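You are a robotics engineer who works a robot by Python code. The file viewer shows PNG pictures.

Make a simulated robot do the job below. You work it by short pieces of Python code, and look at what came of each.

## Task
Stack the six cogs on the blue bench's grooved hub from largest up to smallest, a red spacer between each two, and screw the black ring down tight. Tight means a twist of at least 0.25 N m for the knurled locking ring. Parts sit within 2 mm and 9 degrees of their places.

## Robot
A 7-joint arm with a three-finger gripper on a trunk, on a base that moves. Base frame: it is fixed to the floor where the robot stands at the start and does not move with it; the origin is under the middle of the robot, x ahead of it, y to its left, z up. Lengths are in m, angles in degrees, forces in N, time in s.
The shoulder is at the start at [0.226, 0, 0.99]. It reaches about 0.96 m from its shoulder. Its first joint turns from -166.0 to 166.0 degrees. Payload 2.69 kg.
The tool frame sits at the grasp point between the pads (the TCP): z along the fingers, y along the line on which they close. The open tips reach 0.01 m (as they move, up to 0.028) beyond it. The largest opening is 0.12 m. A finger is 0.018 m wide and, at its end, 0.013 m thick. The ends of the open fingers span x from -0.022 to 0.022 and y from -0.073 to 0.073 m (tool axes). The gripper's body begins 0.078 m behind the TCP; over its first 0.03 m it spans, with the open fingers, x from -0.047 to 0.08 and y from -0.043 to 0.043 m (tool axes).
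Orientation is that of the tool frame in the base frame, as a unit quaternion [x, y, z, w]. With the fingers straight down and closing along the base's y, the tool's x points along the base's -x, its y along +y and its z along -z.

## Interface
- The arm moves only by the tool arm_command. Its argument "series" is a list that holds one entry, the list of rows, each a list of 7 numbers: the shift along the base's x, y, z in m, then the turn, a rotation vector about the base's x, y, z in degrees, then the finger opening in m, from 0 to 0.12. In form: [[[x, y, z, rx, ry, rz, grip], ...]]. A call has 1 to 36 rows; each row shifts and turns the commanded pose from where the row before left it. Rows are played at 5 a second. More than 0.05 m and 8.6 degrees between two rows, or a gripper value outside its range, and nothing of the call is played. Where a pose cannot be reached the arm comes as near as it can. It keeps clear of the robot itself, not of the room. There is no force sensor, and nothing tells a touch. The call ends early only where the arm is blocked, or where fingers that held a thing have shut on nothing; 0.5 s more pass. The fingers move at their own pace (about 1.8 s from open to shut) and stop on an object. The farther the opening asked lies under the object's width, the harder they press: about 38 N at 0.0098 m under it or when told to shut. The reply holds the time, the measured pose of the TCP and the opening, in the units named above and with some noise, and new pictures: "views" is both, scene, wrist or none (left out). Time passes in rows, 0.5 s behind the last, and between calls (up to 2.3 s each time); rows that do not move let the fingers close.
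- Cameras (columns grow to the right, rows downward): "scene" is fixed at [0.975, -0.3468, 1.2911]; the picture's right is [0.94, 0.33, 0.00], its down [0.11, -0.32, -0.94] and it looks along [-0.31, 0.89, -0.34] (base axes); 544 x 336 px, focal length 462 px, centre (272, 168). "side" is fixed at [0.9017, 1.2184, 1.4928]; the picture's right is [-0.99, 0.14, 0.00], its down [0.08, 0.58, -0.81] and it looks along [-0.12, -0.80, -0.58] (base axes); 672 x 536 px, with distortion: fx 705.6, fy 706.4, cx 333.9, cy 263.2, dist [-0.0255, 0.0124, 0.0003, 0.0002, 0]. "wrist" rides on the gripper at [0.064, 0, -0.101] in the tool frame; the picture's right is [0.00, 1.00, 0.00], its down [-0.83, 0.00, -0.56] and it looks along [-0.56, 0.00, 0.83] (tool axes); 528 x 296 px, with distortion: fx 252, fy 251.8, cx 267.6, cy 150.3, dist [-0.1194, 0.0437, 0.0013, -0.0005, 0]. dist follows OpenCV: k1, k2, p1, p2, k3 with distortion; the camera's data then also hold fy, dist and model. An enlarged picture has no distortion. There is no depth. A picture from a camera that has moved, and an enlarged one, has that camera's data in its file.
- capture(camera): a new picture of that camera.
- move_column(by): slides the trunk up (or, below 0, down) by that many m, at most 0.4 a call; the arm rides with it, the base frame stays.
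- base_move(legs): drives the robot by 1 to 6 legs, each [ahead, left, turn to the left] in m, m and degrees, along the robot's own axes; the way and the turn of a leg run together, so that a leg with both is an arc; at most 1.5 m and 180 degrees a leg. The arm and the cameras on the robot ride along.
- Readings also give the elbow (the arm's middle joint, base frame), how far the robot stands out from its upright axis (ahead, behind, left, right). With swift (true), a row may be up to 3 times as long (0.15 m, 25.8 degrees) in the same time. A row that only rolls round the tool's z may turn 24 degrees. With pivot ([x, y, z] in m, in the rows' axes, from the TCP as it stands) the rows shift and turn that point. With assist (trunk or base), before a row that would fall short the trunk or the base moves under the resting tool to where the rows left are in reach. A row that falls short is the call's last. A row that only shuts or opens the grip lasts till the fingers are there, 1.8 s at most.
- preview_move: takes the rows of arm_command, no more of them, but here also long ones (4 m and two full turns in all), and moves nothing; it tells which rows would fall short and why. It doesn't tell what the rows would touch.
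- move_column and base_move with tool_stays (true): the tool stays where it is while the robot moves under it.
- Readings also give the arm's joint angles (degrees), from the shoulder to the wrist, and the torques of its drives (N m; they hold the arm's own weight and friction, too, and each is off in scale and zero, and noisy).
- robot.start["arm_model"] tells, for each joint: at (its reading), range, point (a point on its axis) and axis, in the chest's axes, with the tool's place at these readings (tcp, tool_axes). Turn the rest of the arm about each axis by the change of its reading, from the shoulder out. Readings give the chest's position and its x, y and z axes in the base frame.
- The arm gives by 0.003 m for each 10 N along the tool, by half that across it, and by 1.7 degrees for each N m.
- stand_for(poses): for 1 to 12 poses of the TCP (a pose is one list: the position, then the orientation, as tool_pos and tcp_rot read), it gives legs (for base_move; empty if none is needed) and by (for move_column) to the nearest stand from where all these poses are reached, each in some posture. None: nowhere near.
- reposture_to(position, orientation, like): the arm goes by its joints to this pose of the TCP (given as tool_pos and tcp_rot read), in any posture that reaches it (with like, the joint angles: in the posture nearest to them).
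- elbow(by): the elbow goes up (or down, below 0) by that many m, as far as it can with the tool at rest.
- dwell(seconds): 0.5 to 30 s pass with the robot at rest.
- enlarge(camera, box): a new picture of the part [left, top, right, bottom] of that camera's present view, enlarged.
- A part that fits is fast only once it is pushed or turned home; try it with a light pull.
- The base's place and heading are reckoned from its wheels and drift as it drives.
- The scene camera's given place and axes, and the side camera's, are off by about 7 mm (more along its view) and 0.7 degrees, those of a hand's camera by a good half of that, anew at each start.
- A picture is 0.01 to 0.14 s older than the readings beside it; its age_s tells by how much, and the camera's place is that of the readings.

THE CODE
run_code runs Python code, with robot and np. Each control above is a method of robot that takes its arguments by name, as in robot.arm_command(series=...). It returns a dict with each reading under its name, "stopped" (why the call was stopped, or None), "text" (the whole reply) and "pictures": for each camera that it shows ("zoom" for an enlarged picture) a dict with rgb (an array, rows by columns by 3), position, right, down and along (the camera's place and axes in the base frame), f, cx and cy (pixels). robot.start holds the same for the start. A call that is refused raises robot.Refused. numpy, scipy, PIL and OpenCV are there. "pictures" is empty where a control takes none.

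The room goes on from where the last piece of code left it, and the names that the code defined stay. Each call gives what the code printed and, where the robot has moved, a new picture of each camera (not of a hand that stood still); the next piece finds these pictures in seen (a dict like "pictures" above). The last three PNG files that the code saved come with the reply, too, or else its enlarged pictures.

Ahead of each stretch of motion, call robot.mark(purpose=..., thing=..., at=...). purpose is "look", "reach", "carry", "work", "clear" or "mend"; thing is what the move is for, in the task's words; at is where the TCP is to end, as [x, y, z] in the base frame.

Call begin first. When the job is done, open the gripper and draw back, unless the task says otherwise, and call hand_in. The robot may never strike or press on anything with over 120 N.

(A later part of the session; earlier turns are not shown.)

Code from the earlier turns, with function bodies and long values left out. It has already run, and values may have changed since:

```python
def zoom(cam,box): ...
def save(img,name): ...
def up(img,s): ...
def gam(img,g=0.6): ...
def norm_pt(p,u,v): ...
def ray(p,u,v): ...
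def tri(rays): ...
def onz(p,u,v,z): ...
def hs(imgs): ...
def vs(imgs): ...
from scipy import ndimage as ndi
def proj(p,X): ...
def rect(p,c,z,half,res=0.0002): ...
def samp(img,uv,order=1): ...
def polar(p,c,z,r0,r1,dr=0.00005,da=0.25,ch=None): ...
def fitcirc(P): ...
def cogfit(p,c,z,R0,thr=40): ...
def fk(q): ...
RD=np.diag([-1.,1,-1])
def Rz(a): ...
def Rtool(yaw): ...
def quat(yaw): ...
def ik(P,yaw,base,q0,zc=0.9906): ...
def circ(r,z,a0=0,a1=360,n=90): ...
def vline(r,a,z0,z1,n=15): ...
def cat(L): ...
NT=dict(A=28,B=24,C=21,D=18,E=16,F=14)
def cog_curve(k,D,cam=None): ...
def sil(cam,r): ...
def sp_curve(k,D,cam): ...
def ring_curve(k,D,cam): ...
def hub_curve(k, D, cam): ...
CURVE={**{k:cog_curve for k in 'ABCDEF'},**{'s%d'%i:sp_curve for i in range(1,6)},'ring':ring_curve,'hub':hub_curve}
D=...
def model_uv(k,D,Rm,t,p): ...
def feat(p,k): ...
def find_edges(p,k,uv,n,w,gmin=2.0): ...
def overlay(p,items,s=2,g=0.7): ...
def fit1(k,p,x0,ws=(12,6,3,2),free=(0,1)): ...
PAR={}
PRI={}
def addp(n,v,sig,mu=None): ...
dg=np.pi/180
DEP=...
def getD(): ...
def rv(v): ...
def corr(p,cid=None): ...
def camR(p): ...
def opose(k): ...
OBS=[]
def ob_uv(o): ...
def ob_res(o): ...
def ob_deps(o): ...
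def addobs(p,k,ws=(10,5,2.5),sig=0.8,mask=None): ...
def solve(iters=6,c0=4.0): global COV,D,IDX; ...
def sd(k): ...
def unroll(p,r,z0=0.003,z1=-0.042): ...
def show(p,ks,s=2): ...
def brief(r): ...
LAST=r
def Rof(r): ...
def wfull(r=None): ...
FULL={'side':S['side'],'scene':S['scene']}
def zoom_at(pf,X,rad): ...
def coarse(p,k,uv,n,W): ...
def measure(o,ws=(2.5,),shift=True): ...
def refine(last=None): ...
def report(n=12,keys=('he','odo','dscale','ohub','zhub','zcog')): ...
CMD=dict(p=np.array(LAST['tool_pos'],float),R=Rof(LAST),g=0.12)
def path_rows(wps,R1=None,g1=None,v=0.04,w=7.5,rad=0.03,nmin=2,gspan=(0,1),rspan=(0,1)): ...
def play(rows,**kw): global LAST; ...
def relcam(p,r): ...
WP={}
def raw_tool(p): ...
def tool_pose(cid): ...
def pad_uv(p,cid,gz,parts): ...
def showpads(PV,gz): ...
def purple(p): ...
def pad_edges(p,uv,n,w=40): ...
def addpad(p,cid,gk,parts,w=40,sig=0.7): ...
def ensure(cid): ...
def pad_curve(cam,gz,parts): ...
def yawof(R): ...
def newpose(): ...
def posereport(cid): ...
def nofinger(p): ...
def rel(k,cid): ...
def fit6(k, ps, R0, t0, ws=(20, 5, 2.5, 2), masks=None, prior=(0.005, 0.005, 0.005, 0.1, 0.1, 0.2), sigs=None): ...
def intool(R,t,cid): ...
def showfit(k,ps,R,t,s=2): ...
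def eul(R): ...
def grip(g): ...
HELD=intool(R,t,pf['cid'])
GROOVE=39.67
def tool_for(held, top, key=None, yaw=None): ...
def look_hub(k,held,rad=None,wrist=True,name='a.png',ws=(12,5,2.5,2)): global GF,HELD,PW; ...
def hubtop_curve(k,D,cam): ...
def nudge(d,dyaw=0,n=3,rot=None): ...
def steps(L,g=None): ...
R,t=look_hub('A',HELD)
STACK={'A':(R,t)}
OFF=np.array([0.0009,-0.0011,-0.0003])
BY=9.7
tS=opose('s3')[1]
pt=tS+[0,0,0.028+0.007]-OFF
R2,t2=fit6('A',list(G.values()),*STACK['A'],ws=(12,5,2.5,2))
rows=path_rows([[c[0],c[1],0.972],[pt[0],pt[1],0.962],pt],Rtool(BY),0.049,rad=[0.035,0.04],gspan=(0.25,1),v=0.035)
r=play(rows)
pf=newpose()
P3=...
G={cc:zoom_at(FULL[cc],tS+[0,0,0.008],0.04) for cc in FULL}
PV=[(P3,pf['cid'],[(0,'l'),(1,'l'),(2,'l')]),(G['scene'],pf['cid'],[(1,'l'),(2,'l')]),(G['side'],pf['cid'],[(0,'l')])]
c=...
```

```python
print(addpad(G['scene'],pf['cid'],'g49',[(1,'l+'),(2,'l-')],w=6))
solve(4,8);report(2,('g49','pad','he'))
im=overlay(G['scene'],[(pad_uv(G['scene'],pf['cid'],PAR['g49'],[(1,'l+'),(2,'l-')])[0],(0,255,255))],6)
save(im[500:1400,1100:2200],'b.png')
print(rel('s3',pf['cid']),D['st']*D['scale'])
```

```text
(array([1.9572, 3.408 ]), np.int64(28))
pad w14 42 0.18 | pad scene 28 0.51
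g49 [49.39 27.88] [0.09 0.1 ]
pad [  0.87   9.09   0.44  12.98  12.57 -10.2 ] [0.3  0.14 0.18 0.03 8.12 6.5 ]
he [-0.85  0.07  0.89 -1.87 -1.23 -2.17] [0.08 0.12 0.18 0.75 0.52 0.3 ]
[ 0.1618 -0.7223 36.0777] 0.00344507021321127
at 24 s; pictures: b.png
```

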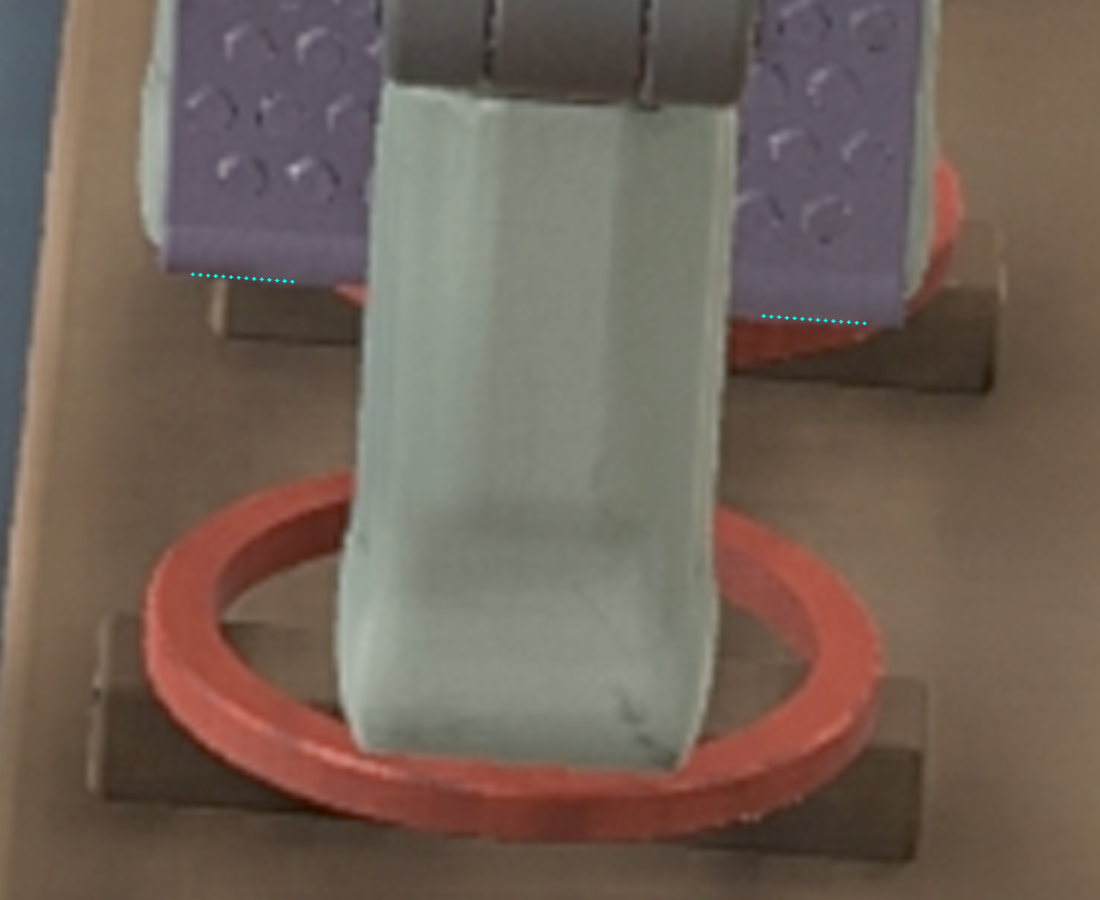

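```python
def go_rel(k,cid,zt,dx=0,nmin=3):
    R_,t_=tool_pose(cid);d=opose(k)[1]-R_@[dx,0,zt]-t_;print('d',d*1000)
    return play(path_rows([CMD['p']+d*[1,1,0.3],CMD['p']+d],nmin=nmin,rad=0.003))
go_rel('s3',pf['cid'],0.0236)
grip(0.035)
def look_held(k,name='b.png'):
    global HELD
    pf=newpose();R0,t0=opose(k);p=zoom_at(pf,t0,D.get('R'+k,0.024)+0.004)
    R,t=fit6(k,[p],R0,t0,masks=[nofinger(p)],prior=(.005,.005,.005,.1,.1,.2 if k in NT else 1e-4));HELD=intool(R,t,pf['cid'])
    print(fit6.info,'in tool',(HELD[1]*1000).round(2),eul(RD@HELD[0]),'moved',((t-t0)*1000).round(2))
    save(showfit(k,[p],R,t,2)[0],name)
look_held('s3')
```

```text
d [ -0.0383  -0.7111 -12.4793]
t 25.2 stopped None pos [0.8363, 0.5174, 0.8615] rpy [ 0.23 -0.02  9.76] grip 0.0491
  q [41.3, 100.3, -79.1, 120.1, -75.6, 93.9, -108.7] tau [-0.37, 15.91, 10.81, -1.63, -0.07, -0.02, 0.09] chest [0.3562, 0.3715, 0.9918] base [0.2314, 0.366, 0.9]
  read-cmd mm [ 0.91 -1.08  0.34] deg [0.23 0.02 0.06]
t 25.9 stopped None pos [0.8363, 0.5175, 0.8615] rpy [ 0.23 -0.02  9.76] grip 0.0415
  q [41.3, 100.3, -79.1, 120.1, -75.6, 93.9, -108.7] tau [0.01, 16.79, 10.58, -1.54, -0.02, 0.05, 0.04] chest [0.3561, 0.3715, 0.9918] base [0.2313, 0.366, 0.9]
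  read-cmd mm [ 0.91 -0.98  0.34] deg [0.23 0.02 0.06]
(np.float64(0.35), [164], array([0.08, 0.03, 0.19, 0.23, 0.24, 0.01])) in tool [ 1.28  0.54 21.83] [-0.48  0.32 -9.93] moved [ 0.03 -1.06 -0.63]
at 26 s; pictures: scene, wrist, side, b.png
```

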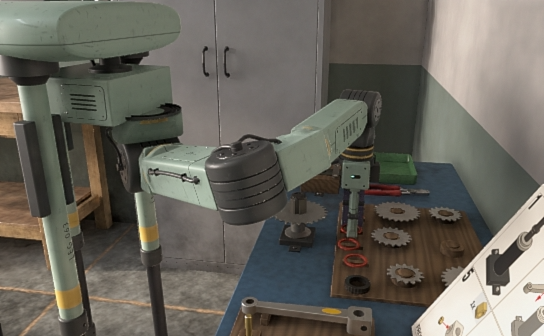

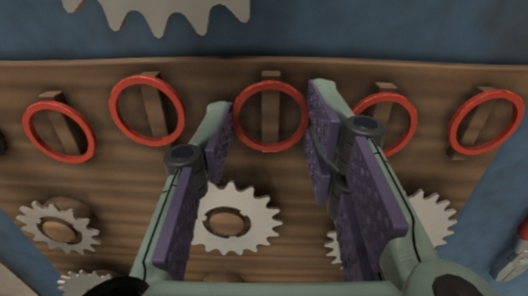

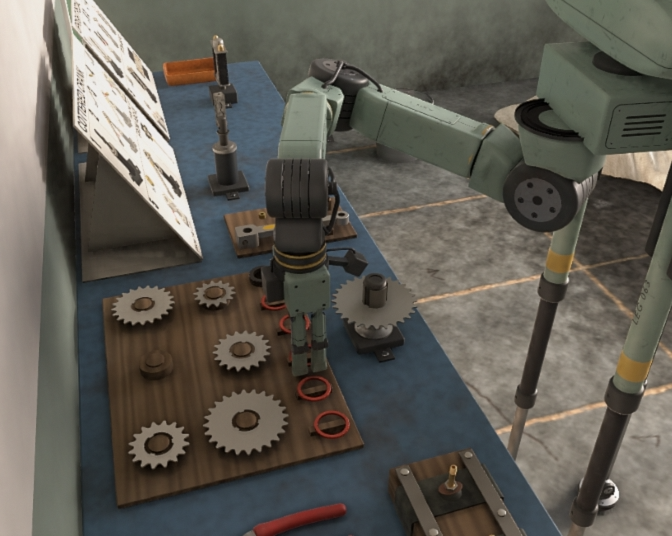

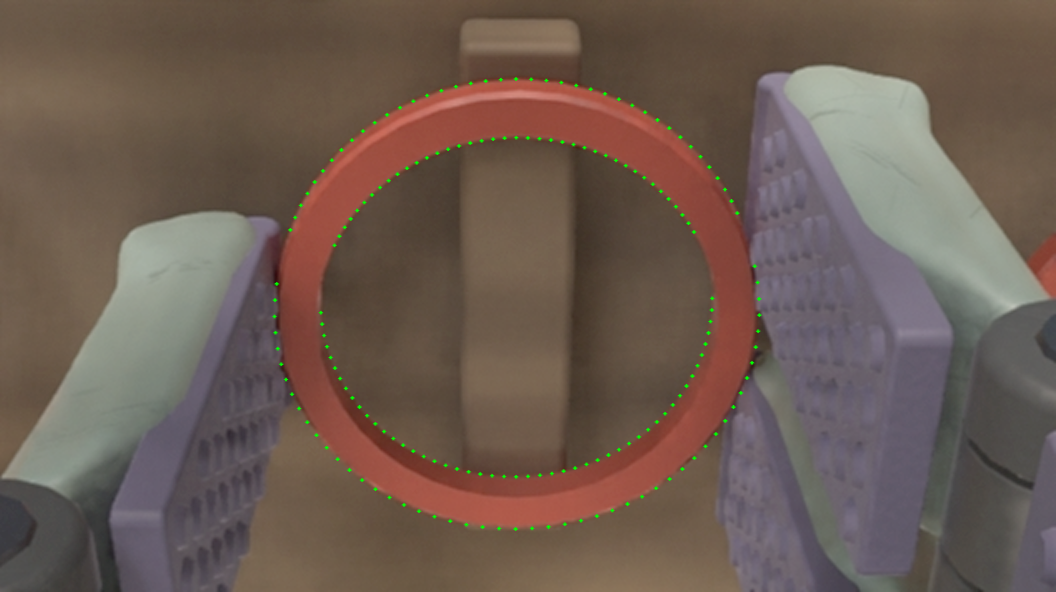

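```python
def rounded(L,cam,rc,sgn):
    P,T=L;v=P-cam;n=np.cross(T,v);n/=np.linalg.norm(n,axis=1)[:,None];n*=np.sign((n[:,:2]*P[:,:2]).sum(1))[:,None]*sgn
    return P+rc*n,T
def sp_curve(k,D,cam):
    az,h=sil(cam,D['so']);az,h2=sil(cam,D['si']);a=D['sc'];b=D['sd']
    return cat([rounded(circ(D['so']-a,-a,az+h+3,az+360-h-3,50),cam,a,1),rounded(circ(D['so']-a,a-D['st'],az-h+3,az+h-3,40),cam,a,1),
                rounded(circ(D['si']+b,-b,az-h2+12,az+h2-12,40),cam,b,-1),rounded(circ(D['si']+b,b-D['st'],az+h2+12,az+360-h2-12,50),cam,b,-1)])
for i in range(1,6): CURVE['s%d'%i]=sp_curve;DEP['s%d'%i]=['so','si','st','sc','sd']
D['sc']=0.0005;D['sd']=0.0;addp('dsc',0.0005,.0005);addp('dsd',0.0,.0003)
def feat(p,k):
    key='_f'+('r2' if k[0]=='s' else 'g')
    if key not in p:
        im=p['rgb'].astype(float)
        if k[0]=='s': f=np.stack([(im[...,0]-im[...,1])*1.6,im[...,0]*0.5],-1)
        else: f=np.sqrt(im)*16
        p[key]=ndi.gaussian_filter(f,(0.8,0.8,0))
    return p[key]
for it in range(2):
    for o in OBS:
        if o['k'][0]=='s': measure(o)
    solve(4,1)
print(' | '.join('%s %s %d %.2f'%(o['k'],o['p']['cid'],len(ob_res(o)),np.median(abs(ob_res(o)))) for o in OBS if o['k'][0]=='s'))
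report(1,('dso','dsi','dst','dsc','dsd','zsp','dscale','he'))
def locate(pf,keys,keep=False):
    cid=pf['cid'];obs=[]
    for k in keys:
        uv=proj(corr(pf),opose(k)[1])[0]
        if not(0<uv[0]<528 and 0<uv[1]<285): continue
        p=zoom_at(pf,opose(k)[1],D.get('R'+k,0.018)+0.008);m=nofinger(p)
        o=dict(p=p,k=k,sig=0.8,mask=(lambda uv,m=m:m(uv)&(np.arange(len(uv))<60)) if k=='hub' else m)
        obs.append(o)
    def gn(obs,c0):
        for it in range(6):
            def f(): return np.concatenate([ob_res(o) for o in obs])
            r=f();J=[]
            for j in range(6): PAR[cid][j]+=1e-6;J.append((f()-r)/1e-6);PAR[cid][j]-=1e-6
            J=np.array(J).T;W=1/(1+(r/max(0.5,c0*0.5**it))**2)/0.64;Pi=np.diag(1/PRI[cid][1]**2)
            PAR[cid]-=np.linalg.solve(J.T@(J*W[:,None])+Pi,J.T@(W*r)+Pi@PAR[cid])
    first=[o for o in obs if o['k']!='hub']
    for o in first: measure(o,(22,4,2.5))
    if first: gn(first,8)
    for o in obs: measure(o,(8,4,2) if o['k']=='hub' else (3,2))
    gn(obs,4)
    print('locate',' | '.join('%s %d %.2f'%(o['k'],len(ob_res(o)),np.median(abs(ob_res(o)))) for o in obs));posereport(cid)
    if keep: OBS.extend([o for o in obs if o['ok'].sum()>20])
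locate(WP[LAST['cid']],['s1','s2','s5','D','F'],keep=True)
look_held('s3')
```

```text
s1 side 178 0.15 | s2 side 178 0.15 | s3 side 177 0.15 | s4 side 176 0.13 | s5 side 179 0.14 | s1 scene 179 0.12 | s2 scene 179 0.12 | s3 scene 178 0.12 | s4 scene 178 0.11 | s5 scene 179 0.10 | s3 w1 174 0.17 | s4 w1 174 0.19 | s5 w1 178 0.16 | s2 w0 154 0.23 | s4 w0 179 0.12 | s1 w0 180 0.20 | s1 w2 177 0.17 | s2 w2 177 0.17 | s3 w2 165 0.27 | s3 w14 177 0.23 | s2 w14 174 0.18 | s4 w14 74 0.20
pad scene 28 0.33
dso [20.83] [0.02]
dsi [17.23] [0.02]
dst [3.49] [0.08]
dsc [0.57] [0.08]
dsd [-0.] [0.09]
zsp [838.29] [0.35]
dscale [1015.59] [1.19]
he [-0.77  0.1   0.86 -1.65 -1.75 -2.08] [0.08 0.12 0.18 0.76 0.53 0.31]
locate s1 179 0.17 | s2 174 0.20 | s5 179 0.16 | D 223 0.08 | F 223 0.15
w15 true [0.8373 0.5175 0.8607] [ 0.17 -0.01  9.95] | true-cmd [ 1.89 -0.98 -0.47] [0.16 0.02 0.25] | raw-cmd [ 2.19 -2.05 -1.59] [ 0.22 -0.02  0.23]
(np.float64(0.17), [165], array([0.07, 0.03, 0.18, 0.19, 0.22, 0.01])) in tool [ 1.05  0.56 22.28] [-0.38  0.18 -9.95] moved [-0.11  0.01  0.12]
at 26 s; pictures: b.png
```

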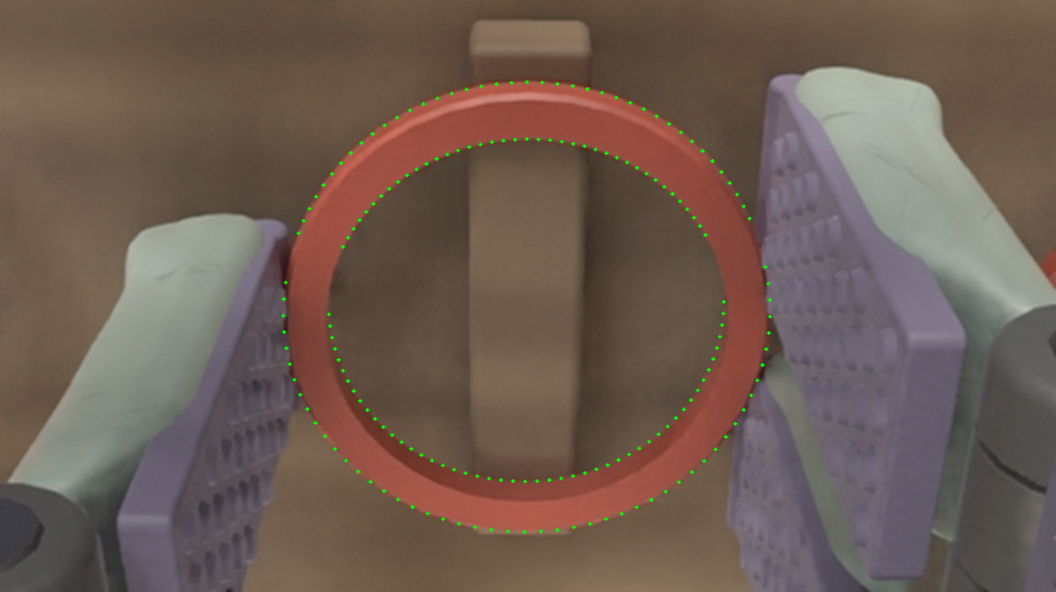

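```python
OFFH=np.array([0.0013,-0.0016,-0.0004]);tH=opose('hub')[1];TS=0.0035
def carry(thing,top_z,yaw=None,seat=0,slow=(4,3,2)):
    Rt,pt=tool_for(HELD,opose('hub')[1]+[0,0,top_z],yaw=yaw);pt=pt-OFFH;c=CMD['p']
    zc=opose('hub')[1][2]+HELD[1][2]+0.034;pe=pt+[0,0,sum(slow)/1000];d=c-pt;d[2]=0;L=np.linalg.norm(d)
    mid=pt+d/L*min(0.08,L*0.6)
    rows=path_rows([[c[0],c[1],zc-0.02],[mid[0],mid[1],zc],[pt[0],pt[1],zc],pe],Rt,rad=[0.05,0.04,0.02],rspan=(0.08,0.9),v=0.035)
    rows=np.vstack([rows]+[[0,0,-s/1000,0,0,0,CMD['g']] for s in slow])
    pv=robot.preview_move(series=[rows.tolist()])['text'];assert pv.startswith('every'),pv
    robot.mark(purpose='carry',thing=thing,at=[pt[0],pt[1],opose('hub')[1][2]+seat+HELD[1][2]])
    r=play(rows);print('elbow',r['elbow']);return r
ONB=['B','C','D','E','F']
def look_hub(k,name='a.png',hub=True,loc=None):
    global HELD,PW,GF
    pf=newpose();locate(pf,(loc or [c for c in ONB if c in'BDF'] or ONB)+(['hub'] if hub else []))
    Rt,tt=tool_pose(pf['cid']);R0,t0=Rt@HELD[0],tt+Rt@HELD[1];rad=D.get('R'+k,0.022)+0.006
    pr=(.005,.005,.005,.1,.1,.2 if k in NT else 1e-4)
    PW=zoom_at(pf,t0,rad-0.002);Rw,tw=fit6(k,[PW],R0,t0,masks=[nofinger(PW)],prior=pr);h=opose('hub')[1]
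    print('wrist',fit6.info[:2],((tw-h)*1000).round(2),eul(Rw))
    GF={c:zoom_at(FULL[c],t0-[0,0,0.004],rad) for c in FULL};ps=list(GF.values())
    R,t=fit6(k,ps,Rw,tw,ws=(4,2.5,2),masks=[nofinger(p) for p in ps],prior=pr);print('fixed',fit6.info[:2],((t-h)*1000).round(2),eul(R))
    R,t=fit6(k,ps+[PW],Rw,tw,ws=(4,2.5,2),masks=[nofinger(p) for p in ps+[PW]],prior=pr);HELD=intool(R,t,pf['cid'])
    print('ALL  ',fit6.info[:2],'part-hub',((t-h)*1000).round(2),eul(R),('key err %.2f'%((eul(R)[2]-GROOVE+60)%120-60)) if k in NT else '','in tool',(HELD[1]*1000).round(2))
    save(hs([showfit(k,[GF['side']],R,t,0.8)[0],showfit(k,[GF['scene']],R,t,1.28)[0][:,100:-100],showfit(k,[PW],R,t,1.45)[0][:,100:-100]]),name);return R,t
carry('red spacer',0.0,yaw=BY,seat=-0.031)
R,t=look_hub('s3')
```

```text
t 28.6 stopped None pos [0.733, 0.4693, 0.9431] rpy [ 0.23 -0.02  9.76] grip 0.0415
  q [53.2, 104.9, -60.3, 133.6, -58.4, 99.6, -102.0] tau [0.33, 13.28, 8.68, -3.67, -0.05, 0.03, -0.01] chest [0.3564, 0.371, 0.989] base [0.2313, 0.366, 0.9]
  read-cmd mm [ 0.33 -2.12  0.32] deg [0.23 0.02 0.06]
elbow [0.6917, 0.1139, 1.0989]
locate B 65 0.07 | D 291 0.12 | F 32 0.15 | hub 57 0.16
w16 true [0.7339 0.4684 0.9428] [0.18 0.07 9.94] | true-cmd [ 1.19 -3.04  0.03] [0.16 0.1  0.24] | raw-cmd [ 1.02 -2.53  0.76] [0.13 0.08 0.26]
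wrist (np.float64(0.33), [163]) [-0.05 -1.38  0.27] [-0.01 -0.05 -0.01]
fixed (np.float64(0.2), [61, 80]) [-0.   -1.26  0.19] [ 0.05  0.04 -0.01]
ALL   (np.float64(0.26), [58, 79, 163]) part-hub [-0.02 -1.36  0.17] [-0.13  0.03 -0.01]  in tool [ 0.91  0.55 22.55]
at 29 s; pictures: scene, wrist, side, a.png
```

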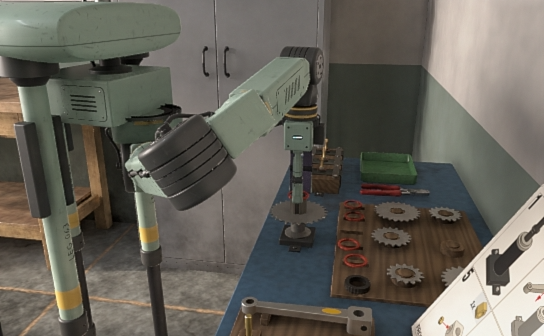

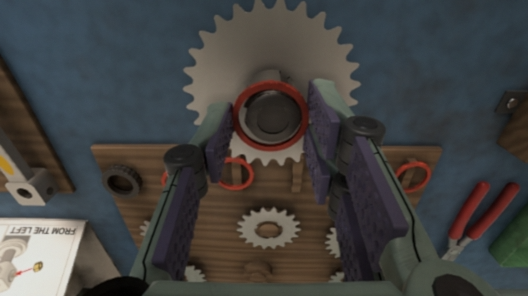

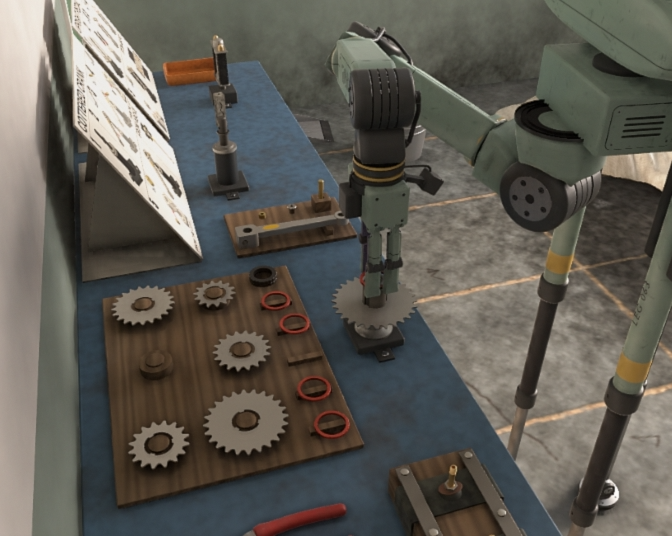

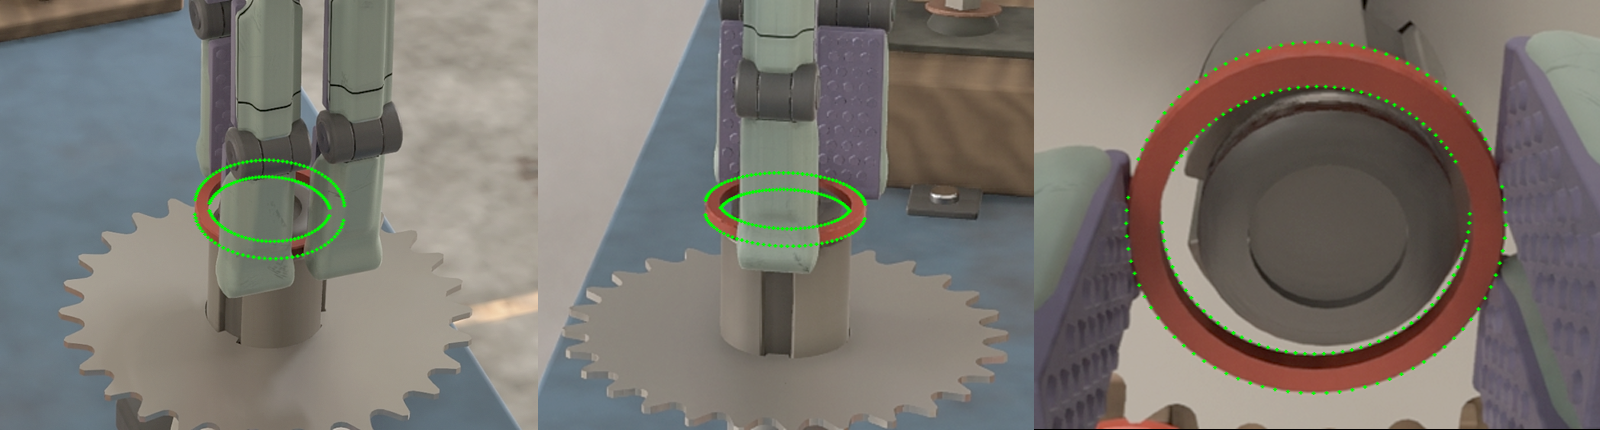

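```python
r=steps([[0.05,1.2,-1.0],[0,0,-1.0],[0,0,-0.8]])
R,t=look_hub('s3')
```

```text
t 29.5 stopped None pos [0.7344, 0.4713, 0.9392] rpy [ 0.23 -0.02  9.76] grip 0.0415
  q [52.8, 104.8, -60.9, 133.8, -58.9, 99.2, -101.7] tau [0.67, 13.21, 8.44, -3.93, -0.07, -0.04, 0.01] chest [0.3565, 0.3711, 0.989] base [0.2313, 0.366, 0.9]
  read-cmd mm [ 1.68 -1.32 -0.78] deg [0.23 0.02 0.06]
locate B 67 0.07 | D 291 0.12 | F 48 0.26 | hub 55 0.17
w17 true [0.7341 0.4707 0.9394] [0.17 0.02 9.96] | true-cmd [ 1.42 -1.88 -0.61] [0.17 0.05 0.26] | raw-cmd [ 0.96 -2.08 -0.41] [ 0.17 -0.03  0.32]
wrist (np.float64(0.23), [152]) [ 0.18  1.   -3.08] [0.01 0.32 0.01]
fixed (np.float64(0.15), [52, 72]) [ 0.37  1.02 -3.2 ] [ 0.21 -0.21  0.01]
ALL   (np.float64(0.29), [51, 72, 153]) part-hub [ 0.27  1.01 -3.24] [ 0.11 -0.03  0.01]  in tool [ 0.92  0.57 22.51]
at 30 s; pictures: scene, wrist, side, a.png
```

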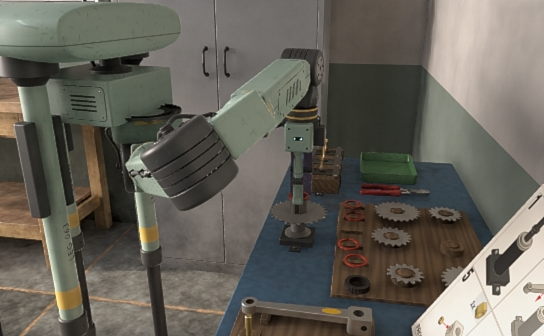

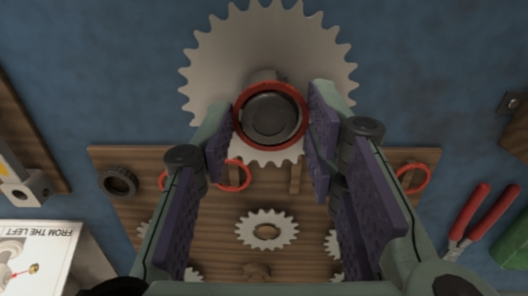

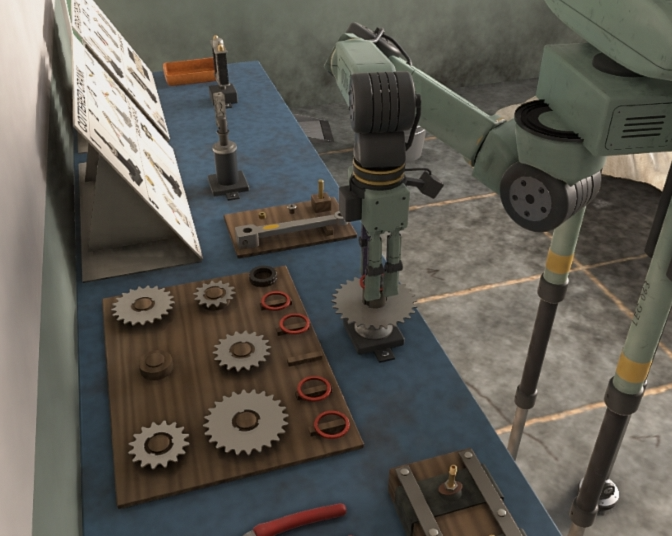

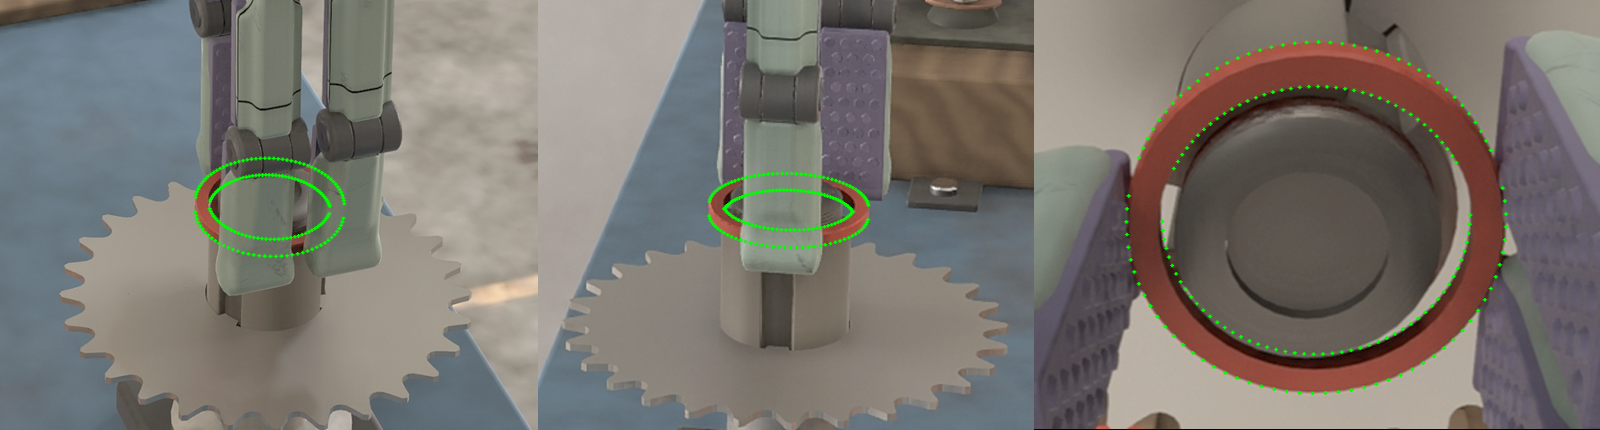

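```python
r=steps([[-0.15,-0.55,0]])
R,t=look_hub('s3')
```

```text
t 29.8 stopped None pos [0.7344, 0.4712, 0.9392] rpy [ 0.23 -0.02  9.76] grip 0.0415
  q [52.8, 104.8, -60.9, 133.8, -58.8, 99.2, -101.7] tau [0.44, 13.48, 8.42, -4.14, -0.02, 0.03, 0.11] chest [0.3564, 0.3711, 0.989] base [0.2313, 0.366, 0.9]
  read-cmd mm [ 1.83 -0.87 -0.78] deg [0.23 0.02 0.06]
locate B 67 0.08 | D 291 0.12 | F 41 0.25 | hub 56 0.22
w18 true [0.7342 0.4706 0.9391] [0.19 0.02 9.96] | true-cmd [ 1.59 -1.52 -0.88] [0.18 0.05 0.26] | raw-cmd [ 1.   -1.64 -0.41] [ 0.17 -0.03  0.32]
wrist (np.float64(0.23), [148]) [ 0.17  0.81 -3.31] [-0.07  0.39  0.01]
fixed (np.float64(0.2), [55, 73]) [ 0.37  0.86 -3.53] [ 0.14 -0.19  0.01]
ALL   (np.float64(0.27), [52, 75, 150]) part-hub [ 0.29  0.82 -3.56] [0.02 0.01 0.01]  in tool [ 0.91  0.56 22.56]
at 30 s; pictures: scene, wrist, side, a.png
```

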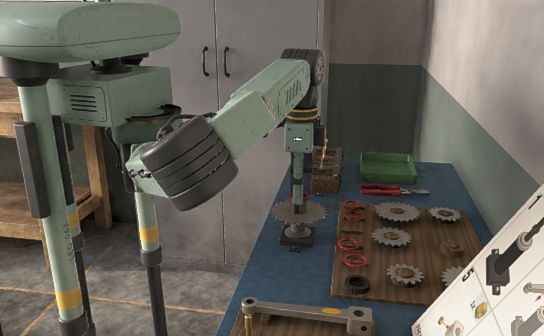

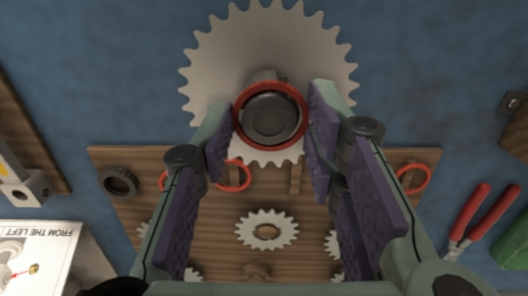

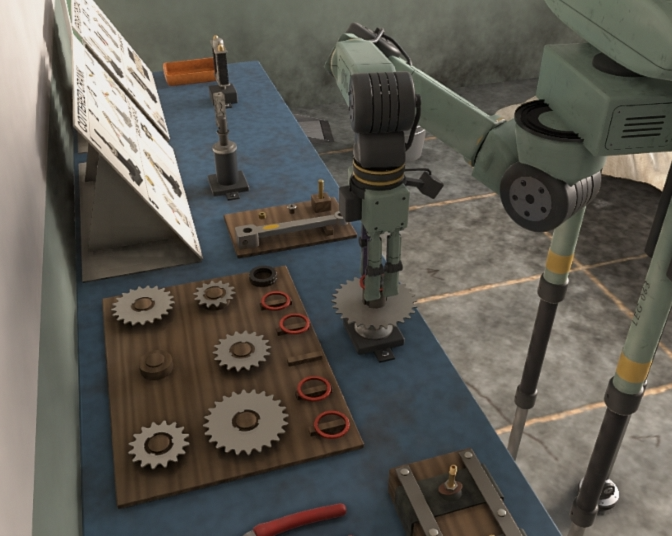

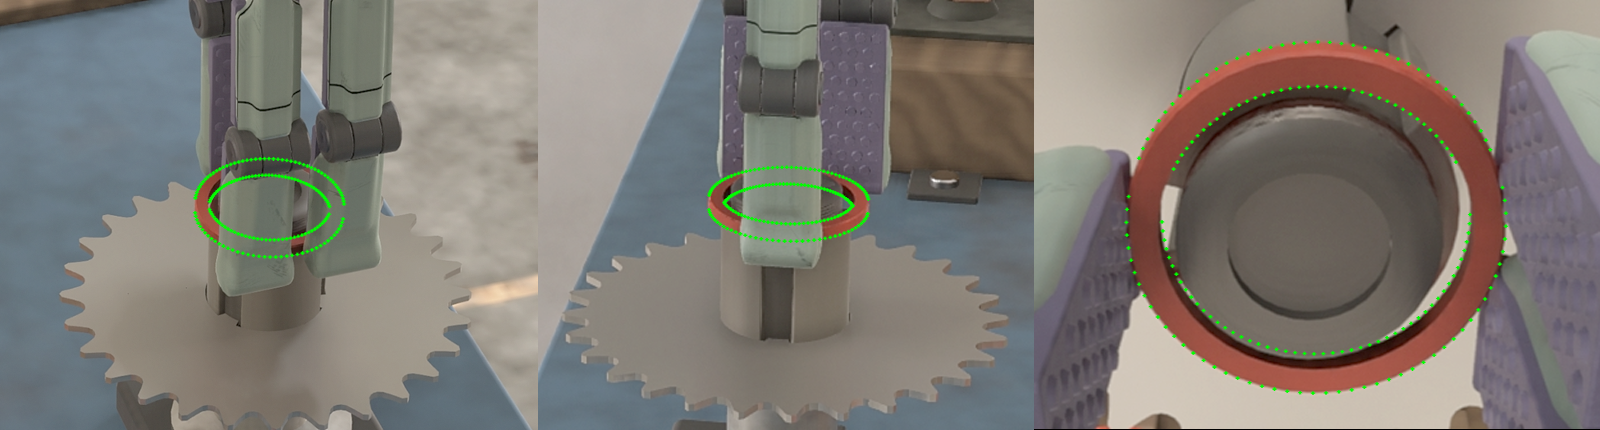

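```python
r=steps([[-0.2,-0.7,0.1],[0,0,-0.3],[0,0,-0.8],[0,0,-1.2]])
R,t=look_hub('s3')
```

```text
t 30.8 stopped None pos [0.7335, 0.4705, 0.9388] rpy [ 0.23 -0.02  9.76] grip 0.0415
  q [53.0, 104.6, -61.0, 134.0, -59.0, 99.1, -101.7] tau [-0.24, 13.22, 8.16, -3.82, -0.06, 0.1, 0.06] chest [0.3565, 0.3711, 0.989] base [0.2313, 0.366, 0.9]
  read-cmd mm [ 1.13 -0.87  1.02] deg [0.23 0.02 0.06]
locate B 66 0.17 | D 291 0.16 | F 34 0.29 | hub 56 0.21
w19 true [0.7337 0.4694 0.9377] [ 0.19 -0.03  9.96] | true-cmd [ 1.34 -2.02 -0.11] [ 0.2  -0.    0.26] | raw-cmd [ 0.28 -2.14 -1.09] [0.24 0.05 0.21]
wrist (np.float64(0.21), [136]) [-0.17 -0.4  -4.93] [-0.4   0.18  0.01]
fixed (np.float64(0.23), [52, 73]) [-0.12 -0.37 -4.84] [ 0.29 -0.21  0.01]
ALL   (np.float64(0.24), [52, 74, 136]) part-hub [-0.19 -0.43 -4.86] [-0.16  0.17  0.01]  in tool [ 0.98  0.51 22.43]
at 31 s; pictures: scene, wrist, side, a.png
```

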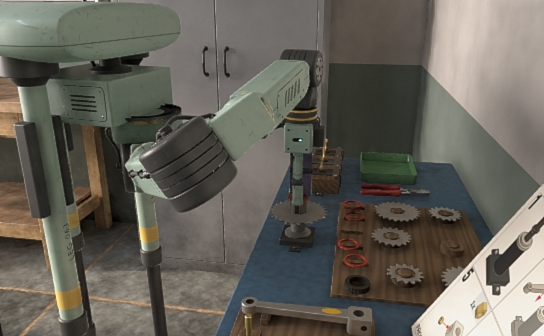

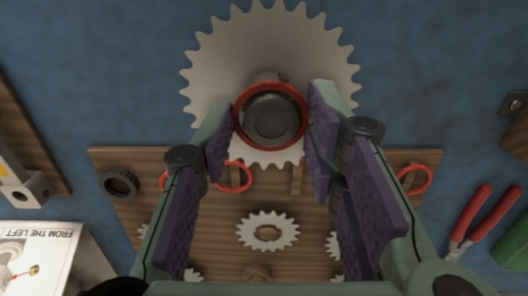

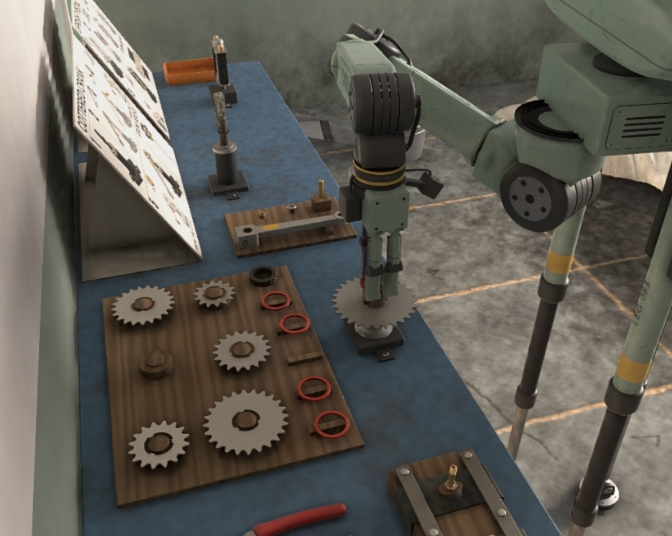

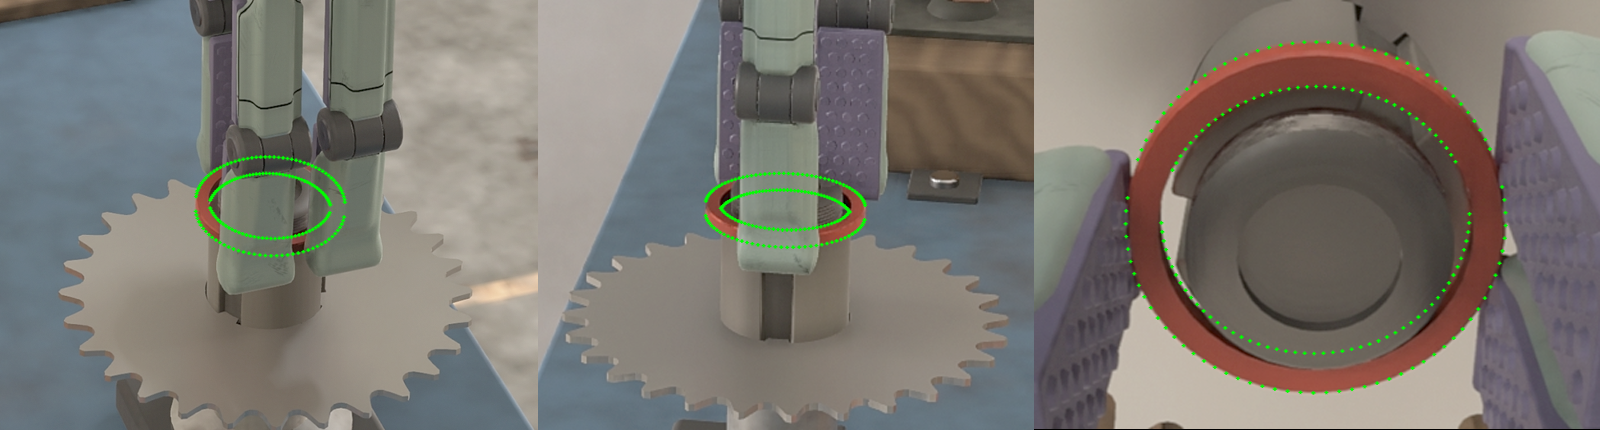

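```python
r=nudge([0.1,0.2,-25.9],n=7)
R,t=look_hub('s3')
assert t[2]-opose('hub')[1][2]<-0.0295
robot.mark(purpose='clear',thing='red spacer',at=(CMD['p']+[0,0,0.06]).tolist())
grip(0.052)
HELD=(HELD[0],HELD[1]+[0,0,0.003]);R,t=look_hub('s3',name='b.png');STACK['s3']=(R,t)
```

```text
t 32.5 stopped None pos [0.7324, 0.4696, 0.9128] rpy [ 0.11 -0.01  9.76] grip 0.0415
  q [53.1, 102.9, -64.4, 136.3, -62.4, 97.3, -101.1] tau [0.04, 13.76, 8.76, -3.36, 0.0, 0.21, 0.12] chest [0.3564, 0.3711, 0.989] base [0.2314, 0.366, 0.9]
  read-cmd mm [-0.07 -1.97  0.92] deg [0.11 0.01 0.06]
locate B 67 0.10 | D 291 0.10 | F 50 0.22 | hub 55 0.20
w20 true [0.7339 0.4696 0.9128] [0.17 0.05 9.97] | true-cmd [ 1.39 -2.01  0.88] [0.16 0.07 0.27] | raw-cmd [ 1.47 -2.89 -0.21] [0.07 0.04 0.34]
wrist (np.float64(0.16), [89]) [ -0.03  -0.17 -29.97] [-0.43  0.04  0.02]
fixed (np.float64(0.18), [37, 66]) [ -0.05  -0.12 -29.8 ] [-0.28  0.21  0.02]
ALL   (np.float64(0.18), [37, 67, 90]) part-hub [ -0.08  -0.18 -29.84] [-0.47  0.2   0.02]  in tool [ 0.97  0.57 22.5 ]
t 33.0 stopped None pos [0.7323, 0.4696, 0.9128] rpy [ 0.11 -0.01  9.76] grip 0.0524
  q [53.1, 102.9, -64.4, 136.3, -62.4, 97.3, -101.1] tau [0.48, 13.03, 8.86, -3.21, -0.02, 0.01, 0.01] chest [0.3564, 0.3711, 0.989] base [0.2313, 0.366, 0.9]
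  read-cmd mm [-0.17 -1.97  0.92] deg [0.11 0.01 0.06]
locate B 94 0.09 | D 291 0.09 | F 17 0.43 | hub 55 0.14
w21 true [0.7338 0.4696 0.912 ] [0.12 0.02 9.95] | true-cmd [ 1.3  -2.02  0.1 ] [0.12 0.04 0.25] | raw-cmd [ 1.39 -2.94 -0.3 ] [0.04 0.03 0.34]
wrist (np.float64(0.15), [100]) [  0.21  -0.1  -33.98] [ 0.09 -0.27  0.  ]
fixed (np.float64(0.19), [50, 72]) [  0.23  -0.17 -33.92] [ 0.08 -0.03  0.  ]
ALL   (np.float64(0.18), [50, 73, 100]) part-hub [  0.2   -0.11 -33.95] [ 0.15 -0.12  0.  ]  in tool [ 0.61  0.59 25.83]
at 33 s; pictures: scene, wrist, side, a.png, b.png
```

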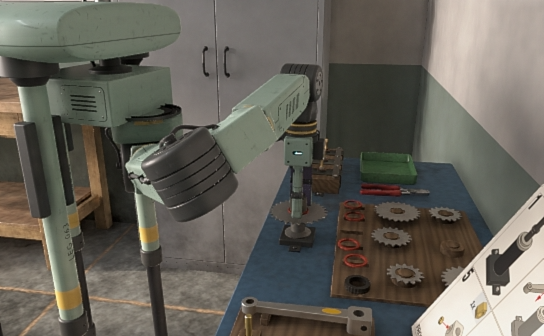

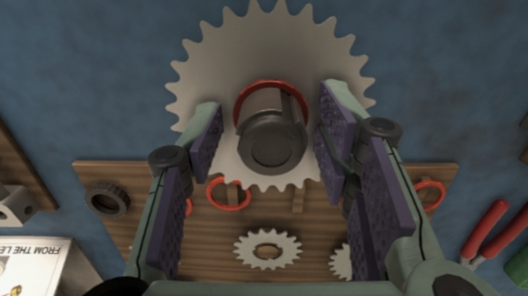

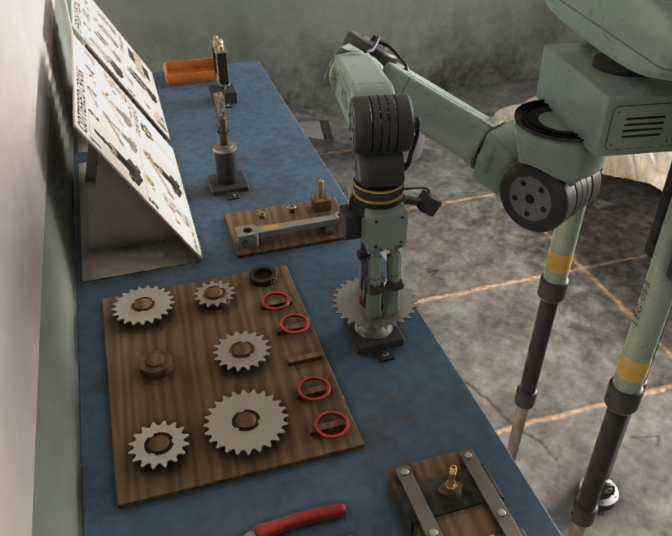

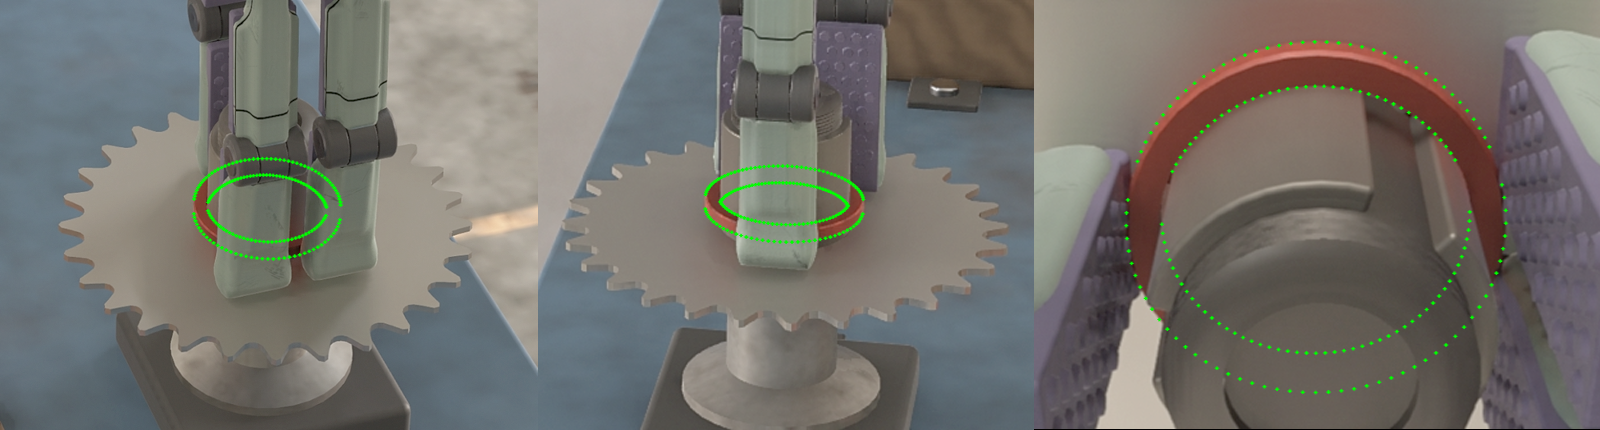

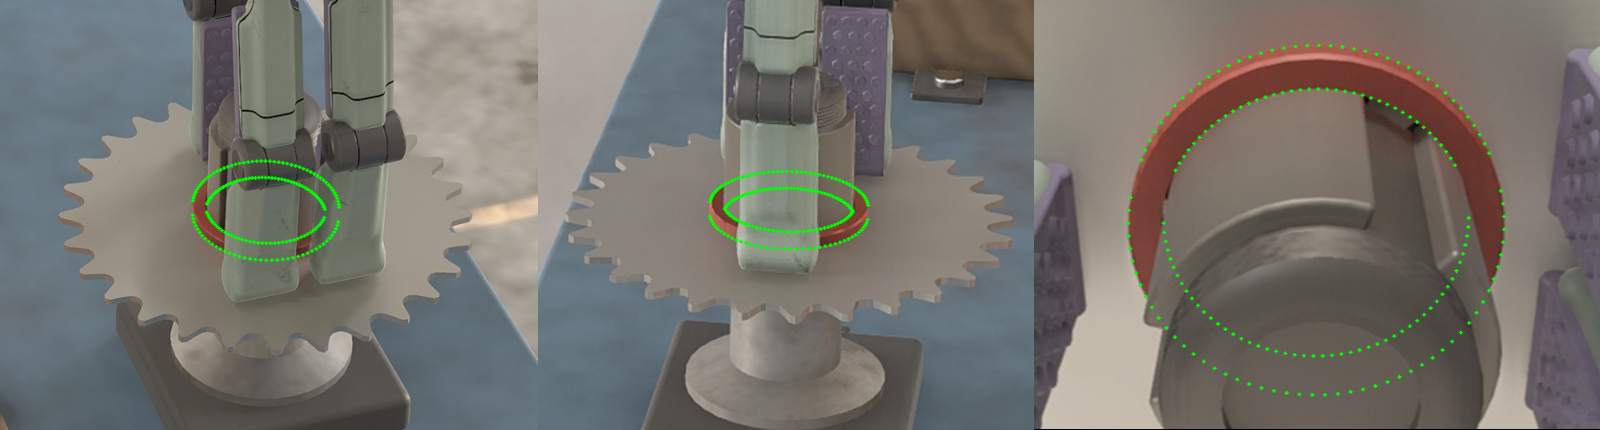

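```python
ZT=dict(L=0.055,g0=0.0386,z=0.028)
def ztip(g): return ZT['z']-ZT['L']+np.sqrt(ZT['L']**2-((g-ZT['g0'])/2)**2)
def cog_yaw(k,want):
    N=NT[k];y=PAR['o'+k][2]/dg+180/N-90;return want+((y-want+180/N)%(360/N)-180/N)
def OFFat(p): # true minus commanded
    return np.array([0.0014,-0.0019,-0.0003])+(p[0]-0.733)/0.3*np.array([-0.0008,0.0014,0.0])
def reach(k,thing,yaw,g,gap=0.006,slow=(4,2)):
    t=opose(k)[1];pt=t+[0,0,ztip(g)+gap]-OFFat(t);c=CMD['p'];zc=opose('hub')[1][2]+0.028+0.025
    pe=pt+[0,0,sum(slow)/1000];d=pt-c;d[2]=0;L=np.linalg.norm(d);mid=c+d/L*min(0.07,L*0.55)
    rows=path_rows([[c[0],c[1],zc],[mid[0],mid[1],zc],[pt[0],pt[1],zc-0.025],pe],Rtool(yaw),g,rad=[0.02,0.04,0.05],v=0.04,rspan=(0.2,0.9),gspan=(0.2 if g<CMD['g'] else 0.08,1))
    rows=np.vstack([rows]+[[0,0,-s/1000,0,0,0,g] for s in slow])
    pv=robot.preview_move(series=[rows.tolist()])['text'];assert pv.startswith('every'),pv
    robot.mark(purpose='reach',thing=thing,at=(t+[0,0,ztip(g)-0.003]).tolist())
    r=play(rows);print('elbow',r['elbow']);return r
reach('B','24-tooth cog',cog_yaw('B',9),0.110)
pf=newpose();locate(pf,['B','D','E'],keep=True);print(rel('B',pf['cid']))
def measure_tips(name,g,k):
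    pf=WP[LAST['cid']];c=pf['cid'];addp(name,[g,ztip(g)],[.0005,.002]);R_,t_=tool_pose(c)
    Gs=zoom_at(FULL['side'],t_+R_@[0,-g/2,ztip(g)],0.03);Gc=zoom_at(FULL['scene'],t_+R_@[0,g/2,ztip(g)],0.03);Gw=zoom_at(pf,t_+R_@[0,0,ztip(g)],g/2*0.8)
    PV=[(Gw,c,[(0,'l'),(1,'l'),(2,'l')]),(Gs,c,[(0,'l')]),(Gc,c,[(1,'l+'),(2,'l-')])]
    for p,c,parts in PV: print(addpad(p,c,name,parts,w=7))
    solve(5,8);report(3,(name,))
    save(hs([overlay(p,[(pad_uv(p,c,PAR[name],parts)[0],(0,255,255))],1) for p,c,parts in PV]),'c.png');print(rel(k,c))
measure_tips('g110',0.110,'B')
```

```text
t 36.3 stopped None pos [0.9186, 0.6275, 0.8634] rpy [-0.01 -0.11  9.06] grip 0.1097
  q [20.3, 102.5, -85.5, 94.8, -77.2, 93.2, -113.2] tau [-0.26, 20.63, 11.61, -2.04, -0.02, 0.04, 0.04] chest [0.3565, 0.3721, 0.991] base [0.2314, 0.366, 0.9]
  read-cmd mm [ 0.44 -1.59 -0.5 ] deg [ 0.01 -0.11  0.05]
elbow [0.7974, 0.2872, 1.0715]
locate B 363 0.24 | D 223 0.16 | E 267 0.11
w22 true [0.9193 0.6267 0.8639] [ 0.09 -0.1   9.32] | true-cmd [ 1.14 -2.4   0.02] [ 0.11 -0.08  0.31] | raw-cmd [ 1.67 -2.57  0.06] [ 0.25 -0.1   0.32]
[ 0.049   1.3582 21.1613]
(array([0.0796, 0.4005, 0.3681]), np.int64(42))
(array([2.1015]), np.int64(6))
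(array([ 0.598 , -8.7644]), np.int64(27))
pad w22 42 0.16 | pad side 6 0.31 | pad scene 27 0.88
g110 [109.8   14.69] [0.21 0.15]
[ 0.0965  1.3706 21.112 ]
at 36 s; pictures: scene, wrist, side, c.png
```

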